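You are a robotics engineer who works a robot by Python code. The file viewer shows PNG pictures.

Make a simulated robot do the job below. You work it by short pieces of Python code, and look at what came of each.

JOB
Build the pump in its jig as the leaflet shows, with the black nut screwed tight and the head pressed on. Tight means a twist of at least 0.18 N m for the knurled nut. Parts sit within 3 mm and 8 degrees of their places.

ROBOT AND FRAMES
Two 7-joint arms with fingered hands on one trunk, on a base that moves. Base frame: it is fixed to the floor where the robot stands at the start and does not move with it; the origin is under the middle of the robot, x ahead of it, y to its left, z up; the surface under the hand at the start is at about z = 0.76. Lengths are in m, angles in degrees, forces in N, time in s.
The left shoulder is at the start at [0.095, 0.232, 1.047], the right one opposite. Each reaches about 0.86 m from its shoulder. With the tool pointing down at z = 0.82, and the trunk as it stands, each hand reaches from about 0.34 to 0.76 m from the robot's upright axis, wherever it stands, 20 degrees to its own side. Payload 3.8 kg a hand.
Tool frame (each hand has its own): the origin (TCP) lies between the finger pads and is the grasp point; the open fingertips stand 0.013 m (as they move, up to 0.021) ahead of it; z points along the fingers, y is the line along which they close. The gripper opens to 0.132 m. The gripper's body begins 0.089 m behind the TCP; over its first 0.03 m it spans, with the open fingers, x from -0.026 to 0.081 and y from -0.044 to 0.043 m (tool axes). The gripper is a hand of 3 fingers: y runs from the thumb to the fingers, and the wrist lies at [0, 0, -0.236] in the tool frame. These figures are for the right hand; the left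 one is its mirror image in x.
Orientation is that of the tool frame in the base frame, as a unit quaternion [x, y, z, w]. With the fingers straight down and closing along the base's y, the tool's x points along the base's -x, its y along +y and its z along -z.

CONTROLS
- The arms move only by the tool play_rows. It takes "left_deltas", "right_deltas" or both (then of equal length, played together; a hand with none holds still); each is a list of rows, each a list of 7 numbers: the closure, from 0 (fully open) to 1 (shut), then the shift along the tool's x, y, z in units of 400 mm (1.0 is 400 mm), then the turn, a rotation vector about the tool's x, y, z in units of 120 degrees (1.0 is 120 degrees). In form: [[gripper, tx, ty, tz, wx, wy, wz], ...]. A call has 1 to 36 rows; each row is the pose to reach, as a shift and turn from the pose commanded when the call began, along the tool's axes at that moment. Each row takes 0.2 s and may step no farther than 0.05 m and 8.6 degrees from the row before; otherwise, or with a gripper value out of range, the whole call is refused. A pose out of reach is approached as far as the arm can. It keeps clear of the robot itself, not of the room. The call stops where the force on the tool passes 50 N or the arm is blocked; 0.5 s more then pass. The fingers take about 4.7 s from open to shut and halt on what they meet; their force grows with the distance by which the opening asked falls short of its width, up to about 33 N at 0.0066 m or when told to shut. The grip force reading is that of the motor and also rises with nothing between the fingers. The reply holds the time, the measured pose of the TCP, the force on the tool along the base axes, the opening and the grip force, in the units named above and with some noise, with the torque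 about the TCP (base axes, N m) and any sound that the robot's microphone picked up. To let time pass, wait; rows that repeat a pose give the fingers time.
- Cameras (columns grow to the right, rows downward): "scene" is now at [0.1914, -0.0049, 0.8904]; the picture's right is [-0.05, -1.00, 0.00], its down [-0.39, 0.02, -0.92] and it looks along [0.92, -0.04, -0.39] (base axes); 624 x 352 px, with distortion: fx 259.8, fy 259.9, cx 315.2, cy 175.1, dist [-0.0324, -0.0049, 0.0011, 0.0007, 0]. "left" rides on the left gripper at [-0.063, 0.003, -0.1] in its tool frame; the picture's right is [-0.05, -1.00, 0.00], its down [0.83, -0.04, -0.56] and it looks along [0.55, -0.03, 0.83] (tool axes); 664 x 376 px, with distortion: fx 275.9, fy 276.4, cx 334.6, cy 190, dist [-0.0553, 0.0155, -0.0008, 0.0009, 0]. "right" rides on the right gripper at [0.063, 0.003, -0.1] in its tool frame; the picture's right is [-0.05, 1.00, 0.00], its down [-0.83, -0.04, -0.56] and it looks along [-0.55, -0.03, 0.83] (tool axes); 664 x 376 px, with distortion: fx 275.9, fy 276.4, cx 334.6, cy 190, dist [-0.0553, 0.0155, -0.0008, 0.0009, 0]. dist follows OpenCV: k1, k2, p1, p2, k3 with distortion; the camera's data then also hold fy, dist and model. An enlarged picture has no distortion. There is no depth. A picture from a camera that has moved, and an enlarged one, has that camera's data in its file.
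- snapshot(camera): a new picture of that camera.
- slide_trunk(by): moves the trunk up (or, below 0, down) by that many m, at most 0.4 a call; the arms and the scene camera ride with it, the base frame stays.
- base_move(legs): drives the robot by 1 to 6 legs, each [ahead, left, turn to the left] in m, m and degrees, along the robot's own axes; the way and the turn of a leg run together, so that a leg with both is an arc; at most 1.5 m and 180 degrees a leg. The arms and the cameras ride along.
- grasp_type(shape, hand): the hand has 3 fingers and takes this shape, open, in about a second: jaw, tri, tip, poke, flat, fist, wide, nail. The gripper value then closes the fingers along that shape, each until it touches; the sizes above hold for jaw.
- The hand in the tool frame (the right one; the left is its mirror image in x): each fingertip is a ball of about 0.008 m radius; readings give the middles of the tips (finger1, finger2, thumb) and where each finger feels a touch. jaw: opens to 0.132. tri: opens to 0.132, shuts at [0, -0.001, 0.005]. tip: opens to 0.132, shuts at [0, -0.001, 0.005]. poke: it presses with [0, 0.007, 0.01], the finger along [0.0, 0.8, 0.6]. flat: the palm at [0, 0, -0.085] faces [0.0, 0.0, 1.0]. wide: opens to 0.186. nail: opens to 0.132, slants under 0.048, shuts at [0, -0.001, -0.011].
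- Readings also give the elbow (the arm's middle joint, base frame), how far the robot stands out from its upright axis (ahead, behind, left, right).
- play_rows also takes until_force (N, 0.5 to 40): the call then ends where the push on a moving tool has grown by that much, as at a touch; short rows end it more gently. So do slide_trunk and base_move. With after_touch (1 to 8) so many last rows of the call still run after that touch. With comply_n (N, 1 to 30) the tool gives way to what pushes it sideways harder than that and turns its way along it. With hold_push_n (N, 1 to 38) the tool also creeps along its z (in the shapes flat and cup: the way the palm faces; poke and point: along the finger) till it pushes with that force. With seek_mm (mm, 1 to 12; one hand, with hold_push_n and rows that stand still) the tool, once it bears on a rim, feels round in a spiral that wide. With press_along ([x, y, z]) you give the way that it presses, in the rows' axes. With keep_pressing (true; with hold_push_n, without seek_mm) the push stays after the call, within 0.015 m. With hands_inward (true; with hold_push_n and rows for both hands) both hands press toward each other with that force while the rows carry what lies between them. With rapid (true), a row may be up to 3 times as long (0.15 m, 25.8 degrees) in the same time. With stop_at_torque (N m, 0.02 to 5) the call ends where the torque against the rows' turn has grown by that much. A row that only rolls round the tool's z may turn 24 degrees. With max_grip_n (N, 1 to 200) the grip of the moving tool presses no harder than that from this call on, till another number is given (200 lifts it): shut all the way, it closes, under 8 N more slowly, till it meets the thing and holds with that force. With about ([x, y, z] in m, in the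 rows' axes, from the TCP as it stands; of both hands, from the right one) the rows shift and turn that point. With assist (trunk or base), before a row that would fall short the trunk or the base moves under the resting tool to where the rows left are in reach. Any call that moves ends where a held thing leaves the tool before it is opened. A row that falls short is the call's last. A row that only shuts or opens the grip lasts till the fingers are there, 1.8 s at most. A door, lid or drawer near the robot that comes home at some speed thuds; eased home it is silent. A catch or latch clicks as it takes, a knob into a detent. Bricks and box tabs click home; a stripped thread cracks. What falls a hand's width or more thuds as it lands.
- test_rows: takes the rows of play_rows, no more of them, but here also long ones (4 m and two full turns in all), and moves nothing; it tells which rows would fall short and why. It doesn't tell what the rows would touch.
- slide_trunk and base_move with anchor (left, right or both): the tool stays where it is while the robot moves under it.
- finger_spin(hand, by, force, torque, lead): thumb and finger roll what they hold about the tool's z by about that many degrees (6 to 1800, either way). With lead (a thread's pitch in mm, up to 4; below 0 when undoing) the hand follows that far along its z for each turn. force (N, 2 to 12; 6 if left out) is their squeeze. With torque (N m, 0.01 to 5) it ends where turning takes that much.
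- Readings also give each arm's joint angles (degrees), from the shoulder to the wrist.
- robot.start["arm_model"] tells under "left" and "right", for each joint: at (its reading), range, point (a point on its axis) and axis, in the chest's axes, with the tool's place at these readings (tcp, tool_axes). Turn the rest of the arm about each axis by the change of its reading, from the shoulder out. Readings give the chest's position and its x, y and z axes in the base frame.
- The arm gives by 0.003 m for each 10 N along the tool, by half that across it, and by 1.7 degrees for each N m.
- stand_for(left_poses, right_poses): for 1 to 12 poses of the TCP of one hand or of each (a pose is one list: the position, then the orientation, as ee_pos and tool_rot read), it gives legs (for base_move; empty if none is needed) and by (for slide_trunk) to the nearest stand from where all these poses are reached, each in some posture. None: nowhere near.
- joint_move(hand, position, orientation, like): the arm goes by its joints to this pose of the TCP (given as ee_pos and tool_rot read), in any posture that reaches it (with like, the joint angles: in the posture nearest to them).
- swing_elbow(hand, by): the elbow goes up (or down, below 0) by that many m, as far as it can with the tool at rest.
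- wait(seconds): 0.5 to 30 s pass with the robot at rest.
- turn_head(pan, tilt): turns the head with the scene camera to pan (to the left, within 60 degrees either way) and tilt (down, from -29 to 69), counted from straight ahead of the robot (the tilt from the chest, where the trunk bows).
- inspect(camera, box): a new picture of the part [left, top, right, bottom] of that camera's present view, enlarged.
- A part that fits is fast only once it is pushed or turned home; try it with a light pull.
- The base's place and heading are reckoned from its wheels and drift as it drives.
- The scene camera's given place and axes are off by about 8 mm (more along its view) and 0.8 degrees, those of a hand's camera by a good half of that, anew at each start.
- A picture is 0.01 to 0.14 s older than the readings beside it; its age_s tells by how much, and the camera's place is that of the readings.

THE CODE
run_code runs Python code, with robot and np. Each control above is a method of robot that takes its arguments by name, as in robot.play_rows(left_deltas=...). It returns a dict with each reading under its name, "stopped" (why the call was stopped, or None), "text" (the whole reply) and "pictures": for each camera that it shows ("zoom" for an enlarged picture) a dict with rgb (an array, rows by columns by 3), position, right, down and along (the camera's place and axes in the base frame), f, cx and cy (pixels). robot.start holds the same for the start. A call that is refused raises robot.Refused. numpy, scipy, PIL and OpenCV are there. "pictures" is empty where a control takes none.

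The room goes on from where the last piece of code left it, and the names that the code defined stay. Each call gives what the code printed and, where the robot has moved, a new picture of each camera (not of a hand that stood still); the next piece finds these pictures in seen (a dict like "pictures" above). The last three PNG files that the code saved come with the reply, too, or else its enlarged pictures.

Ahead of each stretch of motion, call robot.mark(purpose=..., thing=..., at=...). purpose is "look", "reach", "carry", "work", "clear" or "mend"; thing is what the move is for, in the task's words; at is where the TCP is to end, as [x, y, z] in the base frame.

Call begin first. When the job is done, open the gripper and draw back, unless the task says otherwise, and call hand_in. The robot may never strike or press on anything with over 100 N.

Request:
begin()

```text
The code runs in /workdir/runs/start0.
t: 0.0
left_ee_pos: [0.4863, 0.2058, 1.0906]
left_tool_rot: [-0.001, 1.0, 0.0, 0.0]
left_contact_force: [0.3, -1.5, -0.5]
left_ft_torque: [0.06, 0.01, 0.04]
left_finger_gap: 0.1318
left_grasp_force: 0.2
left_shape: jaw
left_fingertips: [[-0.0122, 0.0744, 0.0051], [0.0117, 0.0741, 0.0046], [0.0005, -0.0753, 0.0038]]
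left_joint angles: [141.8, 71.1, -70.1, 89.6, -63.7, 115.2, -32.5]
left_elbow: [0.3222, 0.4156, 1.1877]
right_ee_pos: [0.358, -0.0991, 1.0715]
right_tool_rot: [0.001, 1.0, -0.001, 0.0]
right_contact_force: [-0.8, -0.4, 0.7]
right_ft_torque: [-0.04, 0.01, -0.02]
right_finger_gap: 0.132
right_grasp_force: 0.1
right_shape: jaw
right_fingertips: [[0.012, 0.0736, 0.0047], [-0.0118, 0.0737, 0.0043], [0.0001, -0.0752, 0.0048]]
right_joint angles: [133.9, 58.3, -47.8, 112.3, 125.4, -115.2, 7.1]
right_elbow: [0.3673, -0.3638, 1.1648]
trunk travel left (down, up): [-0.333, 0.148]
robot x, y, heading: [-0.0011, -0.0031, 0.2]
stands out: [0.574, 0.281, 0.484, 0.434]
chest position: [0.05, -0.0006, 1.0331]
chest axes: [[0.863, 0.0, -0.5052], [0.0, 1.0, 0.0], [0.5052, 0.0, 0.863]]
head pan, tilt: [-2.8, 23.2]
at 0 s; pictures: scene, right, left
```

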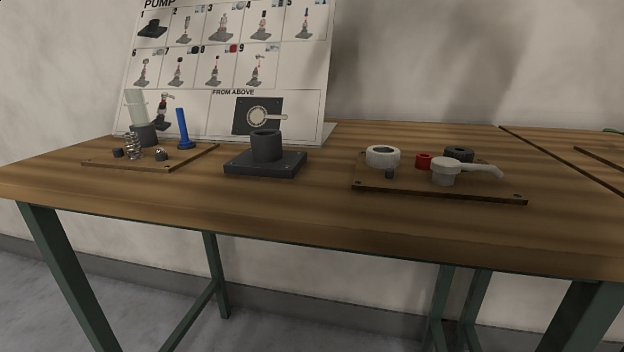

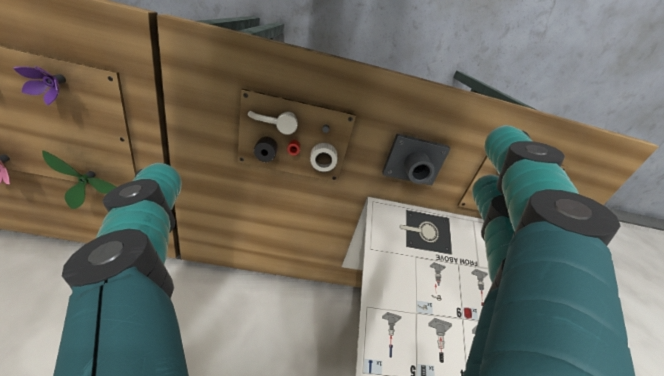

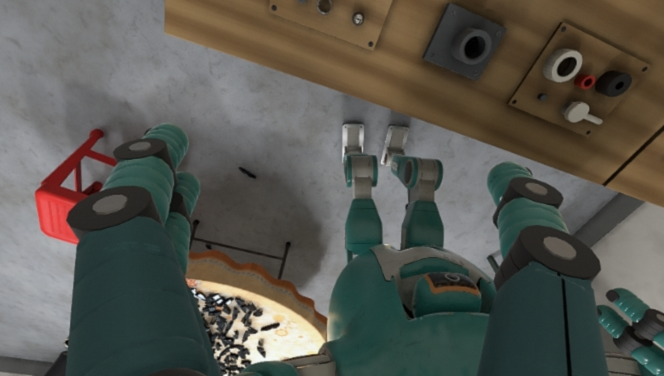

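```python
from PIL import Image
import os
print(os.getcwd())
def save(p,name):
    Image.fromarray(p['rgb']).save(name)
print(robot.start.keys())
print({k:v for k,v in robot.start['pictures']['scene'].items() if k!='rgb'})
r=robot.inspect(camera='scene',box=[110,0,340,140]); z=r['pictures']['zoom']; print(z['rgb'].shape, {k:v for k,v in z.items() if k!='rgb'}); save(z,'a.png')
r=robot.inspect(camera='scene',box=[70,80,230,180]); save(r['pictures']['zoom'],'b.png')
r=robot.inspect(camera='scene',box=[345,120,535,220]); save(r['pictures']['zoom'],'c.png')
print(robot.start['arm_model'])
```

```text
/workdir/runs/start0
dict_keys(['stopped', 'text', 't', 'left_ee_pos', 'left_tool_rot', 'left_contact_force', 'left_ft_torque', 'left_finger_gap', 'left_grasp_force', 'left_shape', 'left_fingertips', 'left_joint angles', 'left_elbow', 'right_ee_pos', 'right_tool_rot', 'right_contact_force', 'right_ft_torque', 'right_finger_gap', 'right_grasp_force', 'right_shape', 'right_fingertips', 'right_joint angles', 'right_elbow', 'trunk travel left (down, up)', 'robot x, y, heading', 'stands out', 'chest position', 'chest axes', 'head pan, tilt', 'pictures', 'arm_model'])
{'position': array([ 0.1914, -0.0049,  0.8904]), 'right': array([-0.0484, -0.9988,  0.    ]), 'down': array([-0.3936,  0.0191, -0.9191]), 'along': array([ 0.918 , -0.0445, -0.394 ]), 'f': 259.8, 'cx': 315.2, 'cy': 175.1, 'fy': 259.9, 'dist': array([-0.0324, -0.0049,  0.0011,  0.0007,  0.    ]), 'model': 'radial', 'age_s': 0.023}
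(350, 624, 3) {'position': array([ 0.1914, -0.0049,  0.8904]), 'right': array([-0.0484, -0.9988,  0.    ]), 'down': array([-0.3936,  0.0191, -0.9191]), 'along': array([ 0.918 , -0.0445, -0.394 ]), 'f': 609.8, 'cx': 535.8, 'cy': 432.5, 'age_s': 0.023}
{'left': {'at': [141.77, 71.07, -70.08, 89.56, -63.75, 115.16, -32.53], 'range': [[-66.0, 170.0], [-23.0, 147.0], [-147.0, 147.0], [2.0, 144.0], [-164.0, 164.0], [-115.0, 115.0], [-172.0, 172.0]], 'point': [[0.02, 0.1739, 0.0], [0.0326, 0.2321, 0.0348], [0.0679, 0.2936, 0.1007], [0.1562, 0.4141, 0.2723], [0.1865, 0.3604, 0.3507], [0.2281, 0.206, 0.4747], [0.2558, 0.206, 0.4272]], 'axis': [[0.0, -0.9553, -0.2955], [-0.7855, -0.1829, 0.5912], [-0.3648, -0.635, -0.681], [0.9088, -0.0837, -0.4087], [-0.2053, 0.7631, -0.6129], [0.7277, 0.5378, 0.4258], [-0.505, 0.0001, 0.8631]], 'slides': [False, False, False, False, False, False, False], 'tcp': [0.3474, 0.206, 0.2707], 'tool_axes': [[-0.8631, 0.0, -0.505], [0.0001, 1.0, -0.0001], [0.505, -0.0001, -0.8631]]}, 'right': {'at': [133.87, 58.33, -47.83, 112.25, 125.36, -115.17, 7.12], 'range': [[-66.0, 170.0], [-23.0, 147.0], [-147.0, 147.0], [2.0, 144.0], [-164.0, 164.0], [-115.0, 115.0], [-172.0, 172.0]], 'point': [[0.02, -0.1739, 0.0], [0.0347, -0.2327, 0.033], [0.0872, -0.2786, 0.1], [0.2064, -0.3626, 0.2748], [0.1904, -0.2814, 0.3304], [0.1275, -0.0997, 0.3934], [0.1553, -0.0997, 0.3459]], 'axis': [[0.0, -0.9553, 0.2955], [0.693, -0.2131, -0.6888], [0.543, -0.4742, 0.693], [-0.832, -0.4155, 0.3675], [-0.3108, 0.898, 0.3115], [0.8562, 0.1222, 0.502], [0.5057, 0.0008, -0.8627]], 'slides': [False, False, False, False, False, False, False], 'tcp': [0.247, -0.0995, 0.1895], 'tool_axes': [[-0.8627, 0.0017, -0.5057], [0.001, 1.0, 0.0015], [0.5057, 0.0008, -0.8627]]}}
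at 0 s; pictures: a.png, b.png, c.png
```

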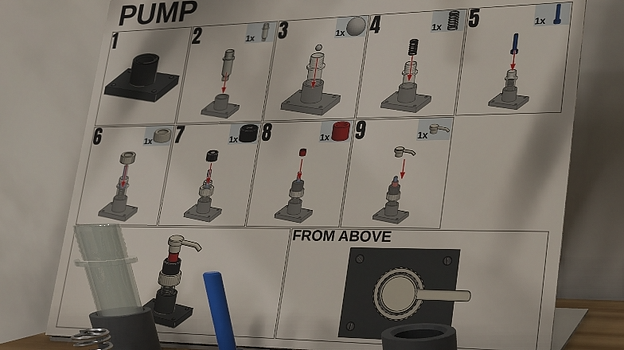

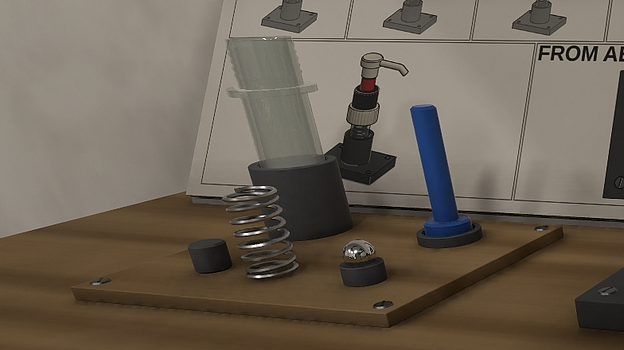

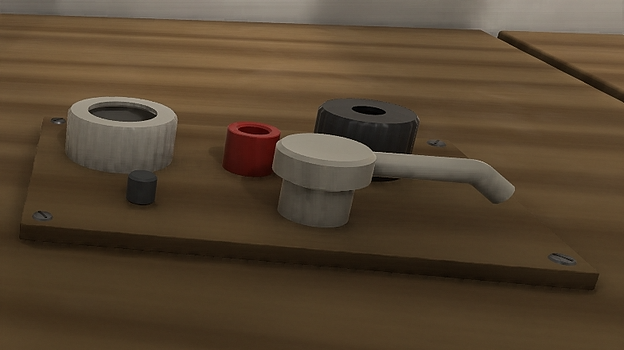

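```python
def zoom(cam,box,name=None):
    r=robot.inspect(camera=cam,box=box); z=r['pictures']['zoom']
    if name: save(z,name)
    return z
def mosaic(zs,name,cols=2):
    ims=[z['rgb'] for z in zs]
    h=max(i.shape[0] for i in ims); w=max(i.shape[1] for i in ims)
    rows=(len(ims)+cols-1)//cols
    M=np.zeros((rows*h,cols*w,3),np.uint8)
    for k,i in enumerate(ims):
        M[(k//cols)*h:(k//cols)*h+i.shape[0],(k%cols)*w:(k%cols)*w+i.shape[1]]=i
    Image.fromarray(M).save(name)
zs=[zoom('scene',b) for b in ([130,0,210,48],[200,0,280,45],[255,0,335,45],[125,43,205,91])]
mosaic(zs,'a.png')
zs=[zoom('scene',b) for b in ([195,42,285,92],[120,86,200,136],[210,88,300,138],[215,120,315,180])]
mosaic(zs,'b.png')
```

```text
at 0 s; pictures: a.png, b.png
```

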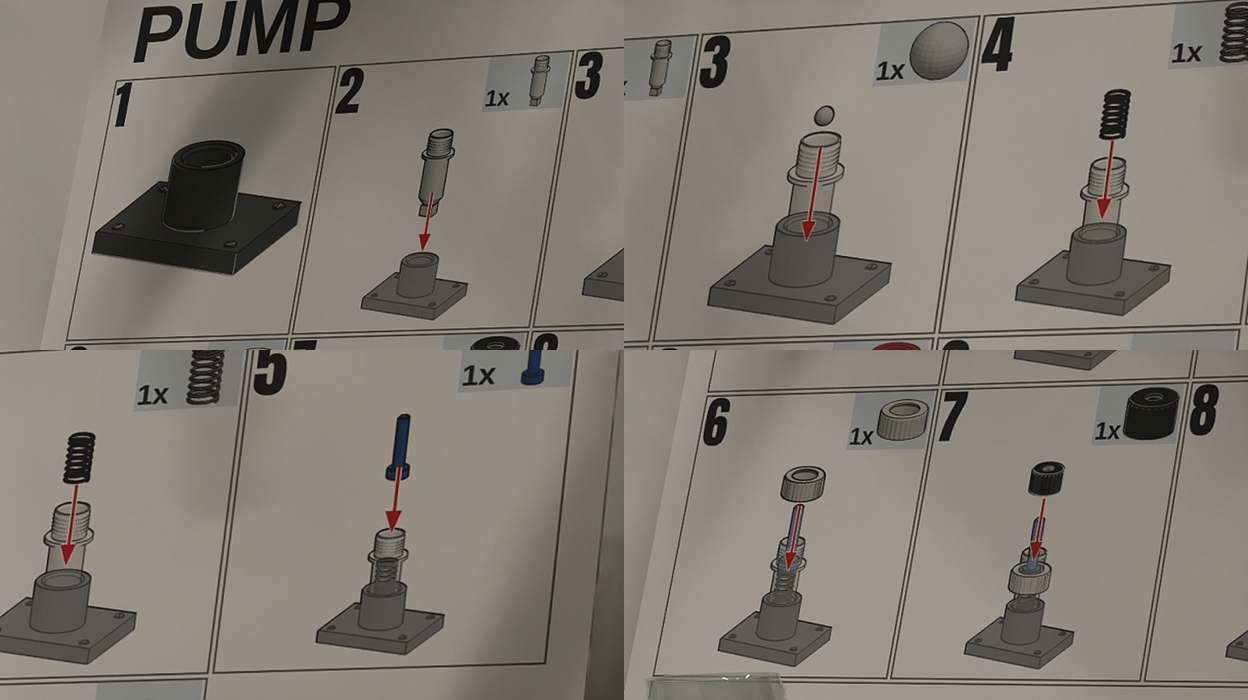

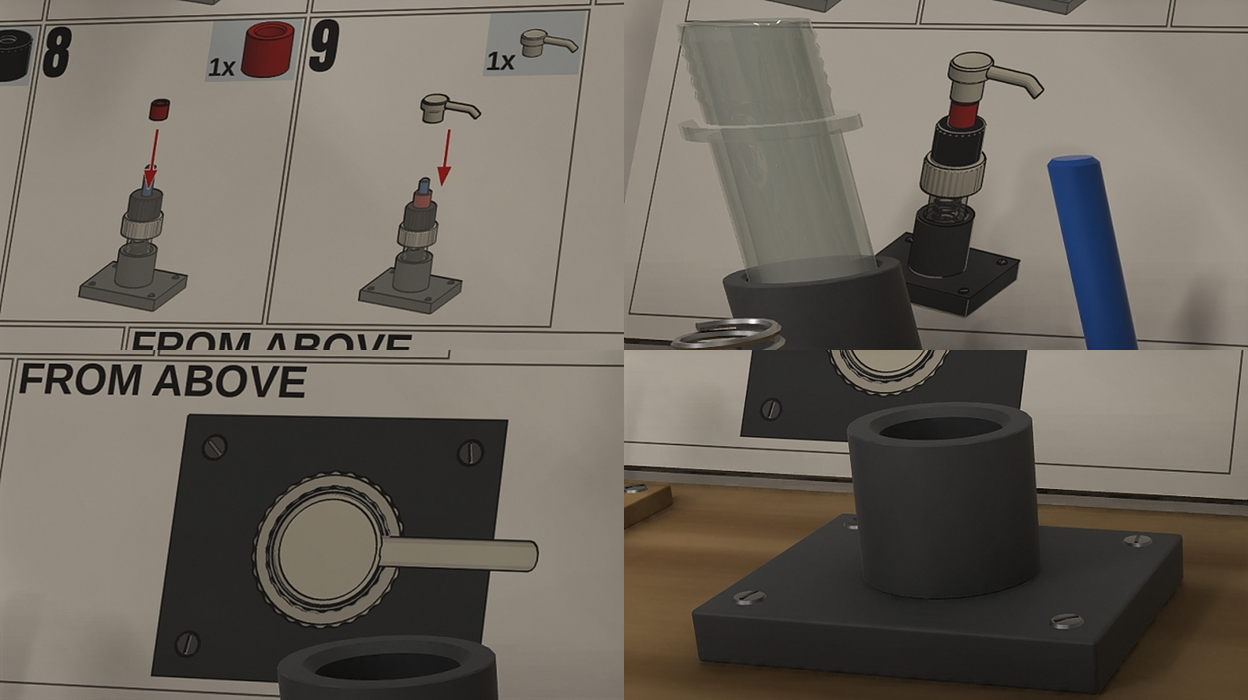

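```python
zs=[zoom('scene',b) for b in ([168,12,208,46],[180,5,205,19],[160,47,200,89],[130,47,170,89])]
mosaic(zs,'a.png')
zs=[zoom('right',[375,125,460,195]),zoom('right',[230,80,365,185]),zoom('left',[420,0,510,85]),zoom('left',[500,15,660,140])]
mosaic(zs,'b.png')
zs=[zoom('left',[260,0,400,60]),zoom('right',[365,195,490,300]),zoom('right',[355,280,500,376]),zoom('right',[400,145,445,190])]
mosaic(zs,'c.png')
```

```text
at 0 s; pictures: a.png, b.png, c.png
```

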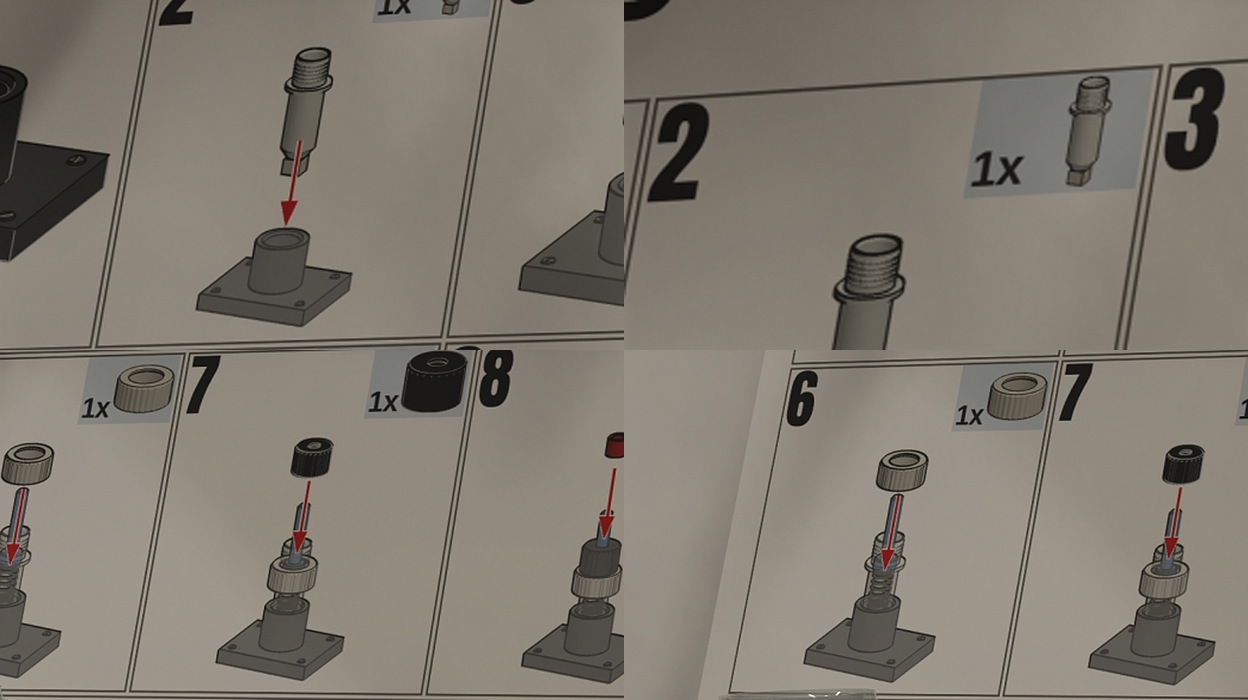

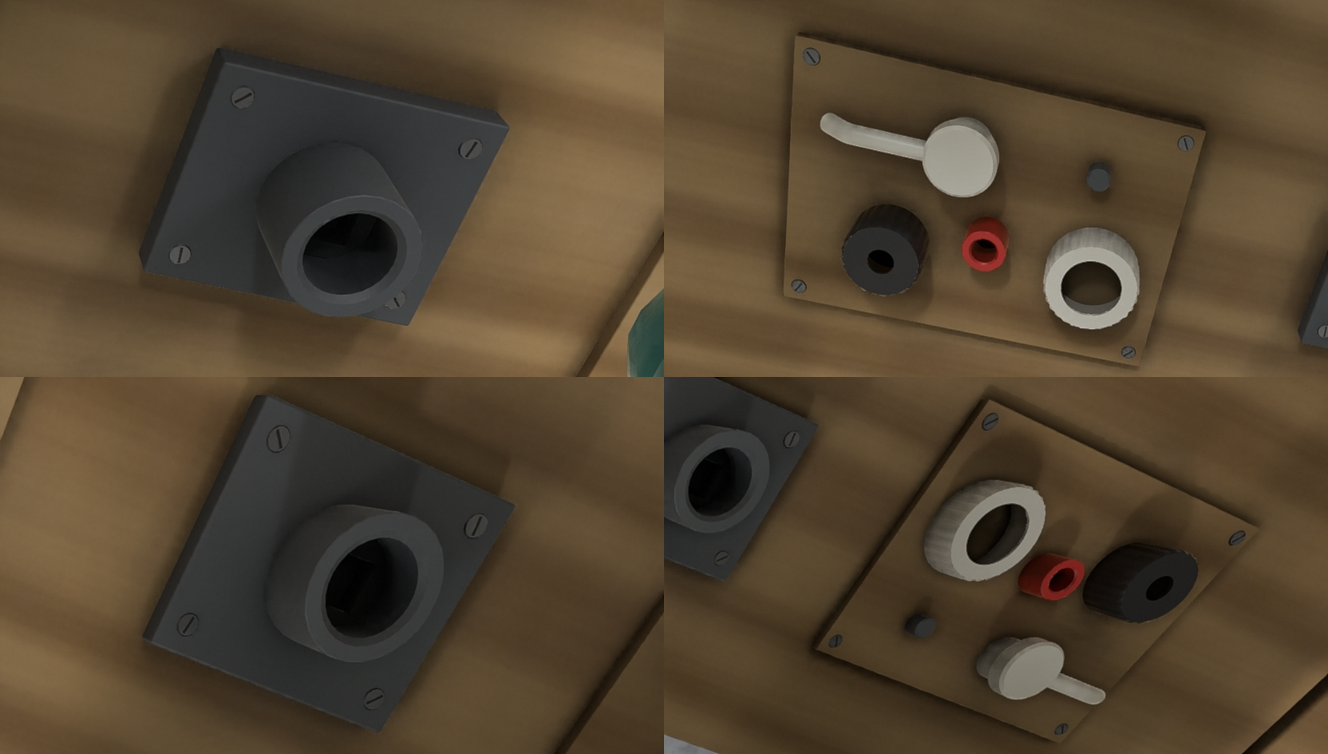

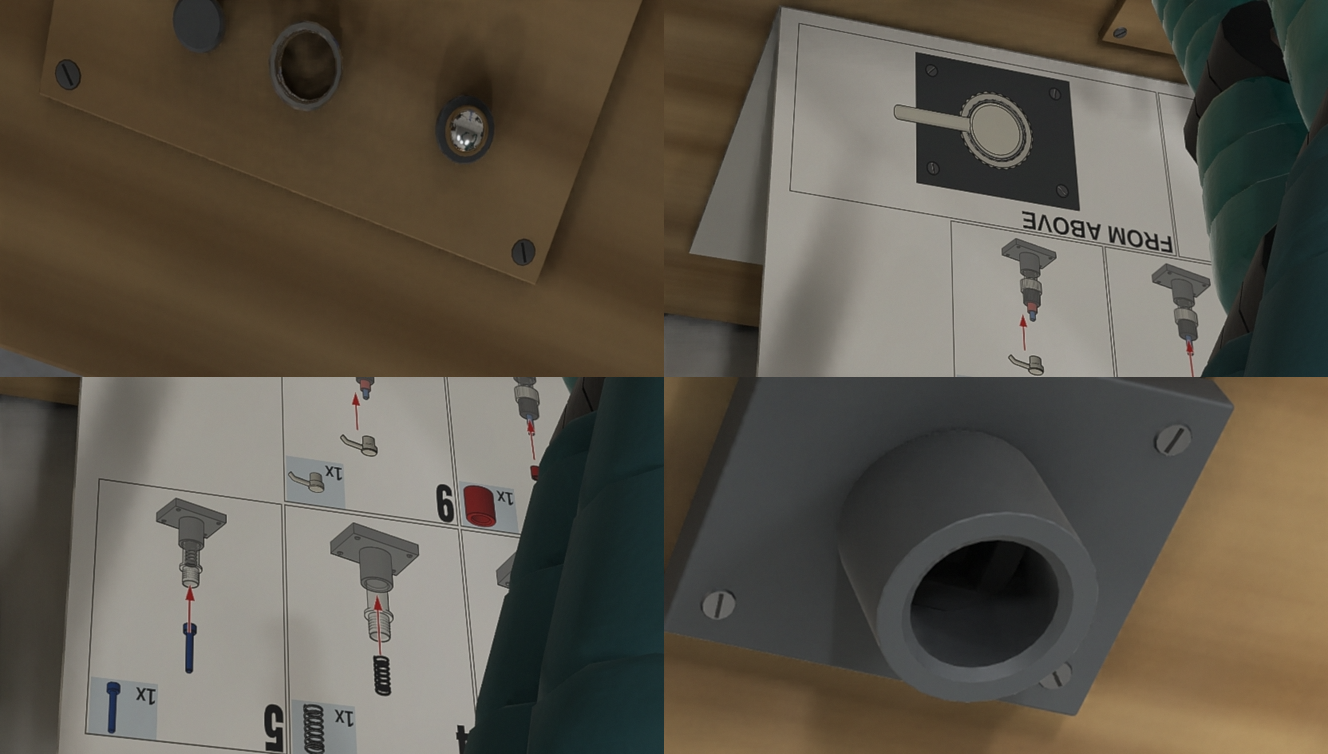

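```python
import cv2
from scipy.spatial.transform import Rotation as Rot
from scipy.optimize import least_squares
np.set_printoptions(precision=4,suppress=True,linewidth=150)
def ray(p,u,v):
    fy=p.get('fy',p['f'])
    if 'dist' in p and p['dist'] is not None:
        K=np.array([[p['f'],0,p['cx']],[0,fy,p['cy']],[0,0,1]])
        x,y=cv2.undistortPoints(np.array([[[u,v]]],float),K,np.array(p['dist'],float))[0,0]
    else: x,y=(u-p['cx'])/p['f'],(v-p['cy'])/fy
    d=np.array(p['along'])+x*np.array(p['right'])+y*np.array(p['down'])
    return np.array(p['position']),d/np.linalg.norm(d)
def tri(rays):
    A=np.zeros((3,3));b=np.zeros(3)
    for o,d in rays:
        M=np.eye(3)-np.outer(d,d);A+=M;b+=M@o
    X=np.linalg.solve(A,b)
    return X,[round(1000*np.linalg.norm(np.cross(X-o,d)),1) for o,d in rays]
def onz(p,u,v,z):
    o,d=ray(p,u,v); return o+d*(z-o[2])/d[2]
Z={}
Z['s_jig']=zoom('scene',[215,120,315,180]); Z['s_L']=zoom('scene',[70,80,230,180]); Z['s_R']=zoom('scene',[345,120,535,220])
Z['r_jig']=zoom('right',[375,125,460,195]); Z['r_R']=zoom('right',[230,80,365,185]); Z['l_jig']=zoom('left',[420,0,510,85]); Z['l_R']=zoom('left',[500,15,660,140]); Z['l_L']=zoom('left',[260,0,400,60]); Z['r_leaf']=zoom('right',[365,195,490,300])
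P={
'jig_nl':[('s_jig',750-624,597-350),('r_jig',470,149),('l_jig',188,624-377)],
'jig_nr':[('s_jig',1067-624,620-350),('r_jig',242,98),('l_jig',374,699-377)],
'jig_fr':[('s_jig',1137-624,540-350),('r_jig',180,255),('l_jig',476,525-377)],
'jig_fl':[('r_jig',395,300),('l_jig',278,438-377)],
'jig_top':[('s_jig',940-624,425-350),('r_jig',351,256),('l_jig',374,585-377)],
'R_nl':[('s_R',42,215),('r_R',1186-664,143),('l_R',836-664,641-377)],
'R_nr':[('s_R',562,258),('r_R',811-664,56),('l_R',1061-664,729-377)],
'R_fr':[('s_R',437,142),('r_R',798-664,286),('l_R',1237-664,538-377)],
'R_fl':[('s_R',58,120),('r_R',1128-664,352),('l_R',990-664,421-377)],
'collar':[('s_R',122,111),('r_R',1091-664,288),('l_R',998-664,532-377)],
'red':[('s_R',253,129),('r_R',984-664,251),('l_R',1064-664,578-377)],
'nut':[('s_R',368,110),('r_R',880-664,261),('l_R',1160-664,587-377)],
'head':[('s_R',324,148),('r_R',959-664,161),('l_R',1032-664,670-377)],
'L_nl':[('s_L',100,281),('l_L',68,74)],
'L_nr':[('s_L',383,304),('l_L',523,252)],
'L_fr':[('s_L',541,228),('r_leaf',1120-664,33)],
'ball':[('s_L',359,254),('l_L',466,130)],
'spring':[('s_L',250,193),('l_L',306,66)],
}
for k,o in P.items():
    print(k,*tri([ray(Z[n],u,v) for n,u,v in o]))
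```

```text
jig_nl [0.5    0.0738 0.7755] [np.float64(9.5), np.float64(7.2), np.float64(3.9)]
jig_nr [0.4809 0.005  0.776 ] [np.float64(9.6), np.float64(8.2), np.float64(3.4)]
jig_fr [ 0.5331 -0.0095  0.776 ] [np.float64(10.1), np.float64(8.8), np.float64(3.2)]
jig_fl [0.5544 0.0539 0.7678] [np.float64(0.3), np.float64(0.3)]
jig_top [0.5167 0.0325 0.8083] [np.float64(10.0), np.float64(8.1), np.float64(4.1)]
R_nl [ 0.443  -0.0731  0.7702] [np.float64(9.5), np.float64(9.3), np.float64(3.0)]
R_nr [ 0.4013 -0.224   0.7702] [np.float64(8.5), np.float64(10.4), np.float64(2.6)]
R_fr [ 0.5028 -0.2524  0.771 ] [np.float64(9.7), np.float64(11.3), np.float64(2.2)]
R_fl [ 0.5448 -0.1019  0.7702] [np.float64(10.3), np.float64(10.3), np.float64(2.2)]
collar [ 0.5011 -0.1165  0.7879] [np.float64(10.0), np.float64(10.3), np.float64(2.6)]
red [ 0.4824 -0.1621  0.7858] [np.float64(9.7), np.float64(10.6), np.float64(2.3)]
nut [ 0.482  -0.2058  0.7926] [np.float64(9.8), np.float64(11.1), np.float64(2.1)]
head [ 0.4393 -0.1655  0.7934] [np.float64(9.5), np.float64(10.8), np.float64(2.5)]
L_nl [0.5433 0.2929 0.7701] [np.float64(6.1), np.float64(6.1)]
L_nr [0.5076 0.1634 0.7724] [np.float64(6.0), np.float64(6.0)]
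L_fr [0.6082 0.1334 0.7687] [np.float64(9.0), np.float64(9.0)]
ball [0.5369 0.1839 0.783 ] [np.float64(6.2), np.float64(6.2)]
spring [0.5485 0.227  0.8051] [np.float64(6.3), np.float64(6.3)]
at 0 s; pictures: 031_zoom.png, 032_zoom.png, 033_zoom.png
```

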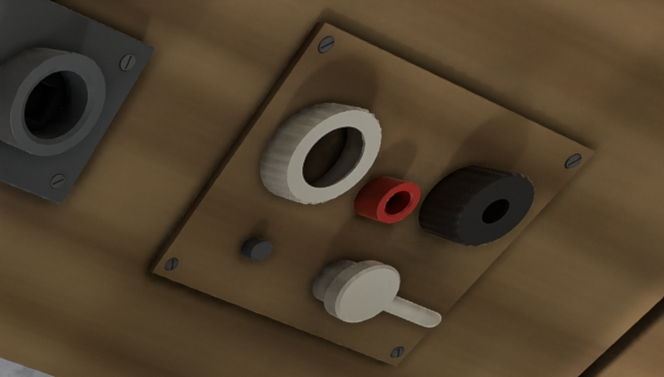

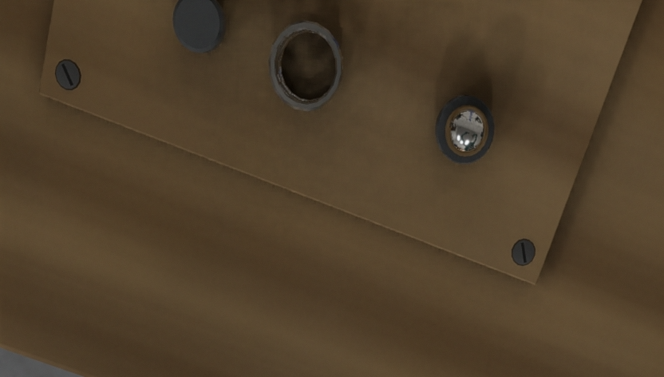

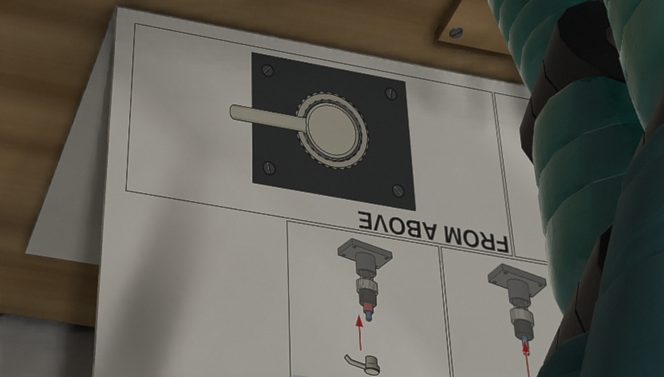

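```python
import time
t0=time.time()
for i in range(3):
    r=robot.snapshot(camera='left'); p=r['pictures']['left']; print(p['position'],p['right'],p['down'],p['along'],r.get('left_ee_pos'),r.get('left_tool_rot'),r.get('left_fingertips'))
print(time.time()-t0)
print(r['text'])
t0=time.time()
zs=[zoom('left',[100,110,220,230]),zoom('left',[460,145,580,230]),zoom('right',[90,150,210,230]),zoom('right',[450,110,580,230])]
print(time.time()-t0)
def proj(p,X):
    X=np.atleast_2d(X)-np.array(p['position'])
    zc=X@np.array(p['along']); x=X@np.array(p['right'])/zc; y=X@np.array(p['down'])/zc
    if p.get('dist') is not None:
        k1,k2,p1,p2,k3=p['dist']; r2=x*x+y*y; s=1+k1*r2+k2*r2**2+k3*r2**3
        x,y=x*s+2*p1*x*y+p2*(r2+2*x*x),y*s+p1*(r2+2*y*y)+2*p2*x*y
    return np.c_[p['f']*x+p['cx'],p.get('fy',p['f'])*y+p['cy']]
def sphere_outline(p,C,r,n=48):
    d=C-np.array(p['position']); L=np.linalg.norm(d); d=d/L
    a=np.cross(d,[0.3,0.5,0.8]); a/=np.linalg.norm(a); b=np.cross(d,a)
    th=np.linspace(0,2*np.pi,n,endpoint=False)
    return C-d*r*r/L+r*np.sqrt(1-(r/L)**2)*(np.outer(np.cos(th),a)+np.outer(np.sin(th),b))
def dots(im,uv,col=(255,0,0),rad=1):
    for u,v in uv:
        if abs(u)<5000 and abs(v)<5000: cv2.circle(im,(int(round(u*16)),int(round(v*16))),int(rad*16),col,-1,cv2.LINE_AA,4)
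out=[]
for z,h in zip(zs,['left','left','right','right']):
    s=robot.start; R=Rot.from_quat(s[h+'_tool_rot']); im=z['rgb'].copy()
    for t in s[h+'_fingertips']:
        C=np.array(s[h+'_ee_pos'])+R.apply(t); dots(im,proj(z,sphere_outline(z,C,0.008)))
    out.append({'rgb':im})
mosaic(out,'a.png')
```

```text
[0.5488 0.2097 1.1925] [ 0.0518 -0.9987  0.0009] [-0.8308 -0.0426  0.5549] [-0.5541 -0.0295 -0.8319] None None None
[0.5488 0.2097 1.1925] [ 0.0518 -0.9987  0.0009] [-0.8308 -0.0426  0.5549] [-0.5541 -0.0295 -0.8319] None None None
[0.5488 0.2097 1.1925] [ 0.0518 -0.9987  0.0009] [-0.8308 -0.0426  0.5549] [-0.5541 -0.0295 -0.8319] None None None
2.360140562057495
taken
2.3473079204559326
at 0 s; pictures: a.png
```

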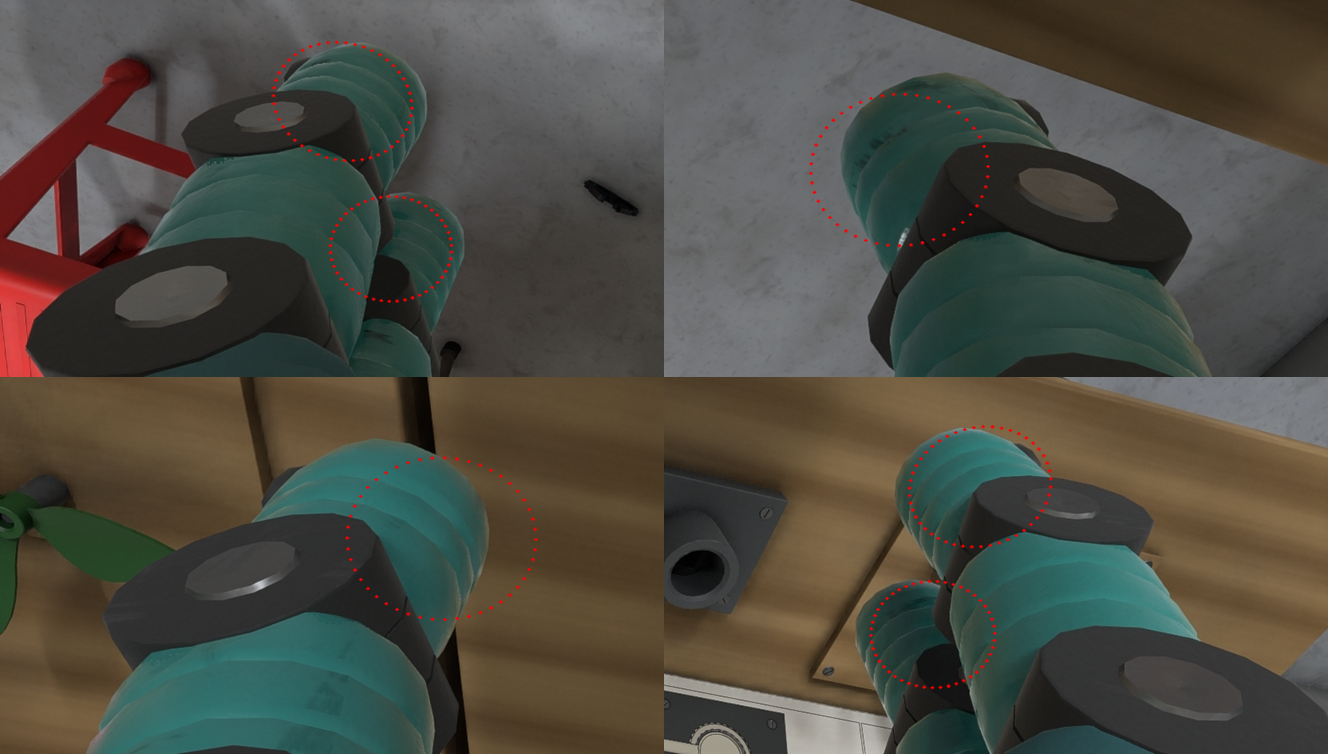

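```python
OFF={c:np.zeros(6) for c in ('scene','left','right')}
def camR(p):
    M=np.c_[p['right'],p['down'],p['along']]; U,_,V=np.linalg.svd(M); return U@V
def corr(p,off=None):
    o=(OFF if off is None else off)[p['cam']]
    if '_R' not in p: p['_R']=camR(p)
    R=p['_R']; R2=R@Rot.from_rotvec(o[3:6]).as_matrix()
    q={k:p[k] for k in ('f','cx','cy','fy','dist','rgb') if k in p}
    q.update(position=np.array(p['position'])+R@o[:3],right=R2[:,0],down=R2[:,1],along=R2[:,2]); return q
CUR={}
def snap(cam):
    p=robot.snapshot(camera=cam)['pictures'][cam]; p['cam']=cam; CUR[cam]=p; return p
def zoom(cam,box,name=None):
    z=robot.inspect(camera=cam,box=[float(b) for b in box])['pictures']['zoom']; z['cam']=cam
    if name: save(z,name)
    return z
def zoom_uv(cam,u,v,s=6):
    H,W=CUR[cam]['rgb'].shape[:2]; w,h=W/s,H/s
    l=min(max(u-w/2,0),W-w); t=min(max(v-h/2,0),H-h)
    return zoom(cam,[round(l),round(t),round(l+w),round(t+h)])
def zoom_at(cam,X,s=6):
    u,v=proj(corr(CUR[cam]),X)[0]; return zoom_uv(cam,u,v,s)
for c in OFF: snap(c)
for k in Z: Z[k]['cam']={'s':'scene','l':'left','r':'right'}[k[0]]
SC=[]
for k,o in P.items():
    if k[-3:] in('_nl','_nr','_fl','_fr'):
        for n,u,v in o:
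            oo,d=ray(Z[n],u,v); X=oo+0.4*d; cam=Z[n]['cam']
            z=zoom_at(cam,X,6); SC.append([k,z,proj(z,X)[0]])
def crop(z,uv,hw=32,s=3):
    M=np.array([[s,0,s*(hw-uv[0])],[0,s,s*(hw-uv[1])]],float)
    return cv2.warpAffine(z['rgb'],M,(2*hw*s,2*hw*s),flags=cv2.INTER_CUBIC)
def showpts(L,name,cols=7):
    out=[]
    for k,z,uv in L:
        im=np.clip(crop(z,uv).astype(float)*1.7,0,255).astype(np.uint8); dots(im,[(96,96)],rad=2); cv2.putText(im,k+' '+z['cam'][0],(3,14),0,0.5,(255,255,0),1); out.append({'rgb':im})
    mosaic(out,name,cols)
showpts(SC,'a.png')
```

```text
at 0 s; pictures: a.png
```

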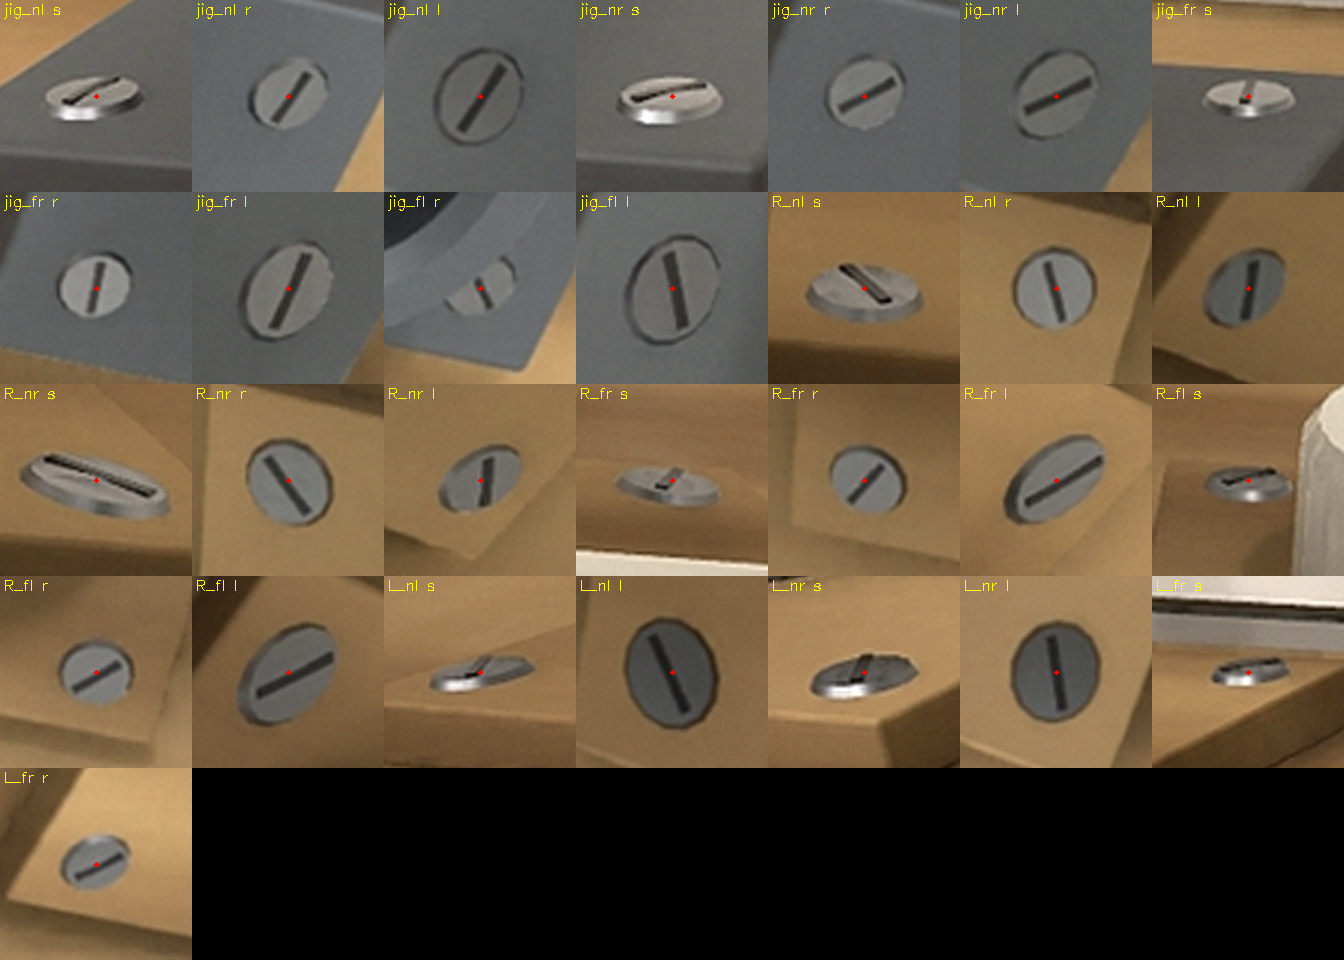

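```python
dd=[(-4,-6),(3,1),(2,1),(-3,-4),(3,-1),(3,-1),(0,-4),(1,-1),(2,2),(0,-1),(4,2),(1,-5),(-2,3),(3,2),(4,-4),(0,6),(7,2),(-3,-2),(2,3),(7,1),(1,-4),(1,4),(7,3),(1,-6),(-3,2),(0,-4),(1,1),(1,-7),(3,3)]
for s,d in zip(SC,dd): s[2]=s[2]+np.array(d)/3
FT=[zoom('left',[100,110,220,230]),zoom('left',[460,145,580,230]),zoom('right',[90,150,210,230]),zoom('right',[450,110,580,230])]
mosaic(FT,'a.png')
r=robot.test_rows(left_deltas=[[0,0,0,0.1,0,0,0]]); print(r)
for h in ('left','right'):
    s=robot.start; R=Rot.from_quat(s[h+'_tool_rot']); p=CUR[h]
    print(h,R.inv().apply(p['position']-np.array(s[h+'_ee_pos'])),'\n',R.inv().as_matrix()@camR(p))
    print(robot.start['pictures'][h]['position'],p['position'])
```

```text
{'stopped': None, 'text': 'every row is in reach\nleft fingertips at the last pose, as now bent (base frame): [[0.498, 0.28, 1.046], [0.474, 0.28, 1.046], [0.486, 0.131, 1.047]]', 'every row is in reach': '', 'left fingertips at the last pose, as now bent (base frame)': [[0.498, 0.28, 1.046], [0.474, 0.28, 1.046], [0.486, 0.131, 1.047]], 'pictures': {}}
left [-0.0625  0.0038 -0.1019] 
 [[-0.0498  0.8309  0.5542]
 [-0.9988 -0.0409 -0.0284]
 [-0.0009 -0.5549  0.8319]]
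[0.5488 0.2097 1.1925] [0.5488 0.2097 1.1925]
right [ 0.0629  0.0025 -0.0999] 
 [[-0.0523 -0.8303 -0.5549]
 [ 0.9986 -0.0444 -0.0277]
 [-0.0016 -0.5556  0.8315]]
[ 0.2951 -0.0963  1.1714] [ 0.2951 -0.0963  1.1714]
at 0 s; pictures: scene, a.png
```

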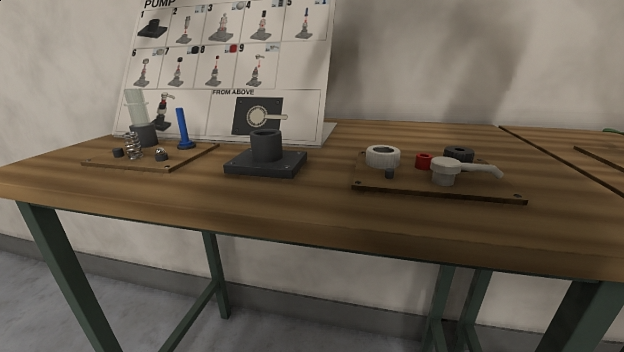

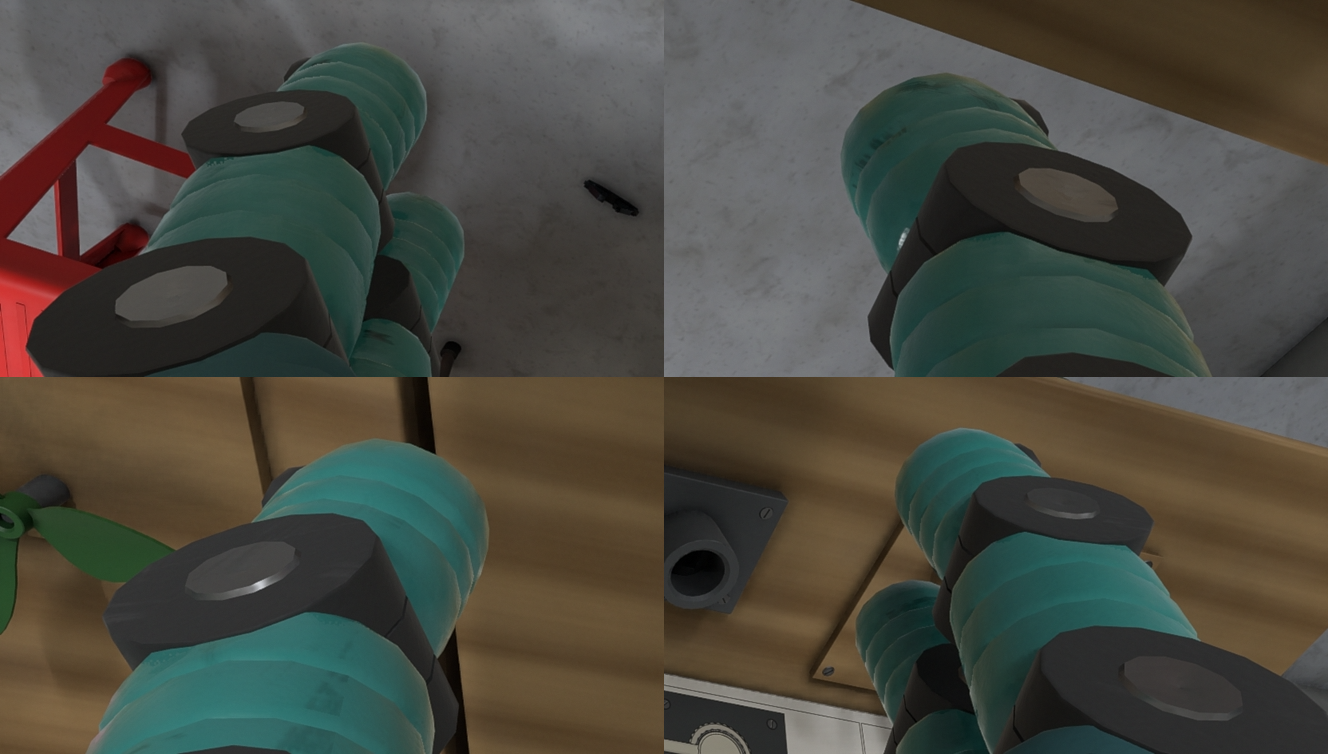

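```python
def mount(h):
    s=1 if h=='right' else -1; a=np.radians(2.92); t=np.arctan(2/3)
    al=np.array([-s*np.sin(t)*np.cos(a),-np.sin(t)*np.sin(a),np.cos(t)]); ri=np.array([-np.sin(a),s*np.cos(a),0]); dn=np.cross(al,ri)
    return np.array([s*0.0629,0.0032,-0.100]),np.c_[ri,dn,al]
MNT={h:mount(h) for h in('left','right')}
def tool_from(p):
    mp,mR=MNT[p['cam']]; R=camR(p)@mR.T; return np.array(p['position'])-R@mp,R
def rays(q,uv):
    uv=np.atleast_2d(np.array(uv,float)); fy=q.get('fy',q['f'])
    if q.get('dist') is not None:
        K=np.array([[q['f'],0,q['cx']],[0,fy,q['cy']],[0,0,1]]); xy=cv2.undistortPoints(uv[:,None,:],K,np.array(q['dist'],float))[:,0]
    else: xy=np.c_[(uv[:,0]-q['cx'])/q['f'],(uv[:,1]-q['cy'])/fy]
    d=q['along'][None]+xy[:,:1]*q['right'][None]+xy[:,1:]*q['down'][None]
    return q['position'],d/np.linalg.norm(d,axis=1)[:,None]
TIP=[] # (picture, centre in base, outline px)
def addtip(z,h,t,uv):
    p,R=tool_from(CUR[h]); TIP.append((z,p+R@np.array(t),np.array(uv,float)))
addtip(FT[0],'left',[-0.012,0.074,0.0047],[(335,44),(360,42),(388,50),(412,66),(425,90),(426,110)])
addtip(FT[0],'left',[0.012,0.074,0.0047],[(395,193),(422,193),(444,200),(460,218),(464,240)])
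addtip(FT[1],'left',[0,-0.0752,0.0042],np.array([(841,160),(843,135),(860,107),(885,85),(915,75),(945,73),(980,80)])-[664,0])
addtip(FT[2],'right',[0,-0.0752,0.0042],np.array([(345,444),(378,439),(415,444),(450,460),(478,487),(488,520),(484,555)])-[0,377])
addtip(FT[3],'right',[0.012,0.074,0.0047],np.array([(895,490),(899,465),(915,443),(940,431),(962,428),(990,432)])-[664,377])
addtip(FT[3],'right',[-0.012,0.074,0.0047],np.array([(855,627),(860,603),(878,587),(900,581)])-[664,377])
PT={k:tri([ray(z,*uv) for kk,z,uv in SC if kk==k])[0] for k in set(s[0] for s in SC)}
cams=['scene','left','right']
def BA(wtip=0.0006,verbose=True):
    global TIPX
    names=sorted(PT); 
    def unpack(x):
        return {c:x[6*i:6*i+6] for i,c in enumerate(cams)},{k:x[19+3*i:22+3*i] for i,k in enumerate(names)},x[18]
    def res(x,parts=False):
        off,pt,rt=unpack(x); A=[];B=[];C=[];D=[]
        for k,z,uv in SC:
            q=corr(z,off); L=np.linalg.norm(pt[k]-q['position']); A+=list((proj(q,pt[k])[0]-uv)/q['f']*L/0.00015)
        for z,c,uv in TIP:
            o,d=rays(corr(z,off),uv); B+=list((np.linalg.norm(np.cross(c-o,d),axis=1)-rt)/wtip/np.sqrt(len(uv)/2))
        for c in cams:
            s=1 if c=='scene' else 0.55
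            C+=list(off[c][:3]/(s*np.array([0.005,0.005,0.008])))+list(off[c][3:]/(s*np.radians(0.6)))
        for g in (['jig_nl','jig_nr','jig_fl','jig_fr'],['R_nl','R_nr','R_fl','R_fr','L_nl','L_nr','L_fr','L_fl']):
            zz=np.array([pt[k][2] for k in g if k in pt]); D+=list((zz-zz.mean())/0.0001)
        if parts: return [np.array(a) for a in (A,B,C,D)]
        return np.array(A+B+C+D+[(rt-0.008)/0.001])
    x0=np.r_[np.concatenate([OFF[c] for c in cams]),0.008,np.concatenate([PT[k] for k in names])]
    s=least_squares(res,x0,x_scale=0.001)
    off,pt,rt=unpack(s.x); OFF.update(off); PT.update(pt)
    sd=np.sqrt(np.diag(np.linalg.inv(s.jac.T@s.jac))); so,sp,_=unpack(sd)
    if verbose:
        print('rms',[round(float(np.sqrt(np.mean(a**2))),2) for a in res(s.x,True)],'tip r',rt)
        for c in cams: print(c,off[c][:3]*1000,np.degrees(off[c][3:]),'sd',so[c][:3]*1000,np.degrees(so[c][3:]))
        for k in names: print(k,pt[k],(sp[k]*1000).round(1))
    return res(s.x,True)
_=BA()
```

```text
rms [0.23, 0.35, 0.94, 0.1] tip r 0.007803818734693696
scene [10.5823  4.7634 -3.8323] [0.0834 0.2607 0.638 ] sd [0.7103 1.2111 0.7977] [0.0718 0.1163 0.0489]
left [-3.3397  1.4505 -0.5295] [-0.4768  0.0407  0.2641] sd [0.5275 0.6527 0.9641] [0.0968 0.0897 0.102 ]
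right [1.4337 1.1216 0.9671] [ 0.0049  0.573  -0.3301] sd [0.4995 0.7142 0.9433] [0.1353 0.1034 0.1068]
L_fr [0.6078 0.1306 0.7697] [0.8 0.6 1.3]
L_nl [0.5426 0.2903 0.7697] [0.8 0.6 1.3]
L_nr [0.5055 0.1593 0.7697] [0.7 0.5 1.3]
R_fl [ 0.5408 -0.1046  0.7697] [0.8 0.7 1.3]
R_fr [ 0.4982 -0.2546  0.7697] [1.  1.1 1.3]
R_nl [ 0.4387 -0.0756  0.7697] [0.7 0.6 1.3]
R_nr [ 0.3961 -0.2256  0.7697] [0.9 1.  1.3]
jig_fl [0.5494 0.0574 0.7756] [0.7 0.5 1.3]
jig_fr [ 0.5297 -0.0119  0.7756] [0.7 0.6 1.3]
jig_nl [0.4974 0.0721 0.7756] [0.6 0.5 1.3]
jig_nr [0.4777 0.0028 0.7756] [0.7 0.5 1.3]
at 0 s; pictures: none, as the robot has not moved
```

```python
for k,o in P.items():
    if k not in PT: print(k,*tri([ray(corr(Z[n]),u,v) for n,u,v in o]))
q=corr(Z['s_L'])
print('holder base',onz(q,308,226,0.769),'piston base',onz(q,449,239,0.769))
def sample(z,X):
    uv=proj(corr(z),X.reshape(-1,3)).reshape(X.shape[:2]+(2,)).astype(np.float32)
    return cv2.remap(z['rgb'],uv[...,0],uv[...,1],cv2.INTER_CUBIC)
def gam(im,g): return (255*(im/255.)**g).astype(np.uint8)
def side(z,xy,z0,z1,hw=0.025,s=8,g=0.7,label=''):
    q=corr(z); d=np.array(xy[:2])-q['position'][:2]; d/=np.linalg.norm(d); e=np.array([d[1],-d[0],0])
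    a=np.arange(-round(hw*1000)*s,round(hw*1000)*s+1)/s/1000; b=z1-np.arange(0,round((z1-z0)*1000)*s+1)/s/1000
    X=np.array([xy[0],xy[1],0])+a[None,:,None]*e+b[:,None,None]*np.array([0,0,1.])
    im=gam(sample(z,X),g); ov=im.copy()
    for m in range(-100,101,5):
        u=int(round((m+hw*1000)*s))
        if 0<=u<im.shape[1]: cv2.line(ov,(u,0),(u,im.shape[0]),(255,0,0) if m==0 else (0,255,255),1)
    for m in range(700,1300,5):
        v=int(round((z1*1000-m)*s))
        if 0<=v<im.shape[0]: cv2.line(ov,(0,v),(im.shape[1],v),(0,255,255),1)
    im=cv2.addWeighted(im,0.75,ov,0.25,0)
    for m in range(700,1300,10):
        v=int(round((z1*1000-m)*s))
        if 0<=v<im.shape[0]: cv2.putText(im,str(m),(0,v+4),0,0.4,(255,255,0),1)
    for m in range(-100,101,10):
        u=int(round((m+hw*1000)*s))
        if 0<=u<im.shape[1]: cv2.putText(im,str(m),(u-8,im.shape[0]-4),0,0.4,(255,255,0),1)
    cv2.putText(im,label+' '+z['cam']+' e=(%.2f,%.2f)'%(e[0],e[1]),(40,14),0,0.45,(255,255,0),1)
    return {'rgb':im}
hb=onz(q,308,226,0.769); pb=onz(q,449,239,0.769)
items=[('body',hb[:2],0.82,4),('piston',pb[:2],0.805,5),('jig',(0.51355,0.0301),0.79,5)]
SZ={}
out=[]
for k,xy,zc,s in items:
    SZ[k]=zoom_at('scene',np.r_[xy,zc],s); out.append(side(SZ[k],xy,0.755,0.87,label=k))
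mosaic(out,'a.png',3)
```

```text
jig_top [0.5141 0.0302 0.8078] [np.float64(0.2), np.float64(0.5), np.float64(0.4)]
collar [ 0.4969 -0.1191  0.7867] [np.float64(0.3), np.float64(0.5), np.float64(0.4)]
red [ 0.4779 -0.1646  0.7845] [np.float64(0.1), np.float64(0.5), np.float64(0.4)]
nut [ 0.4773 -0.2083  0.791 ] [np.float64(0.2), np.float64(0.4), np.float64(0.2)]
head [ 0.4345 -0.1679  0.7921] [np.float64(0.4), np.float64(0.7), np.float64(0.4)]
ball [0.5354 0.1801 0.7803] [np.float64(0.0), np.float64(0.0)]
spring [0.5477 0.2237 0.8035] [np.float64(0.0), np.float64(0.0)]
holder base [0.6216 0.2495 0.769 ] piston base [0.5925 0.1691 0.769 ]
at 0 s; pictures: a.png
```

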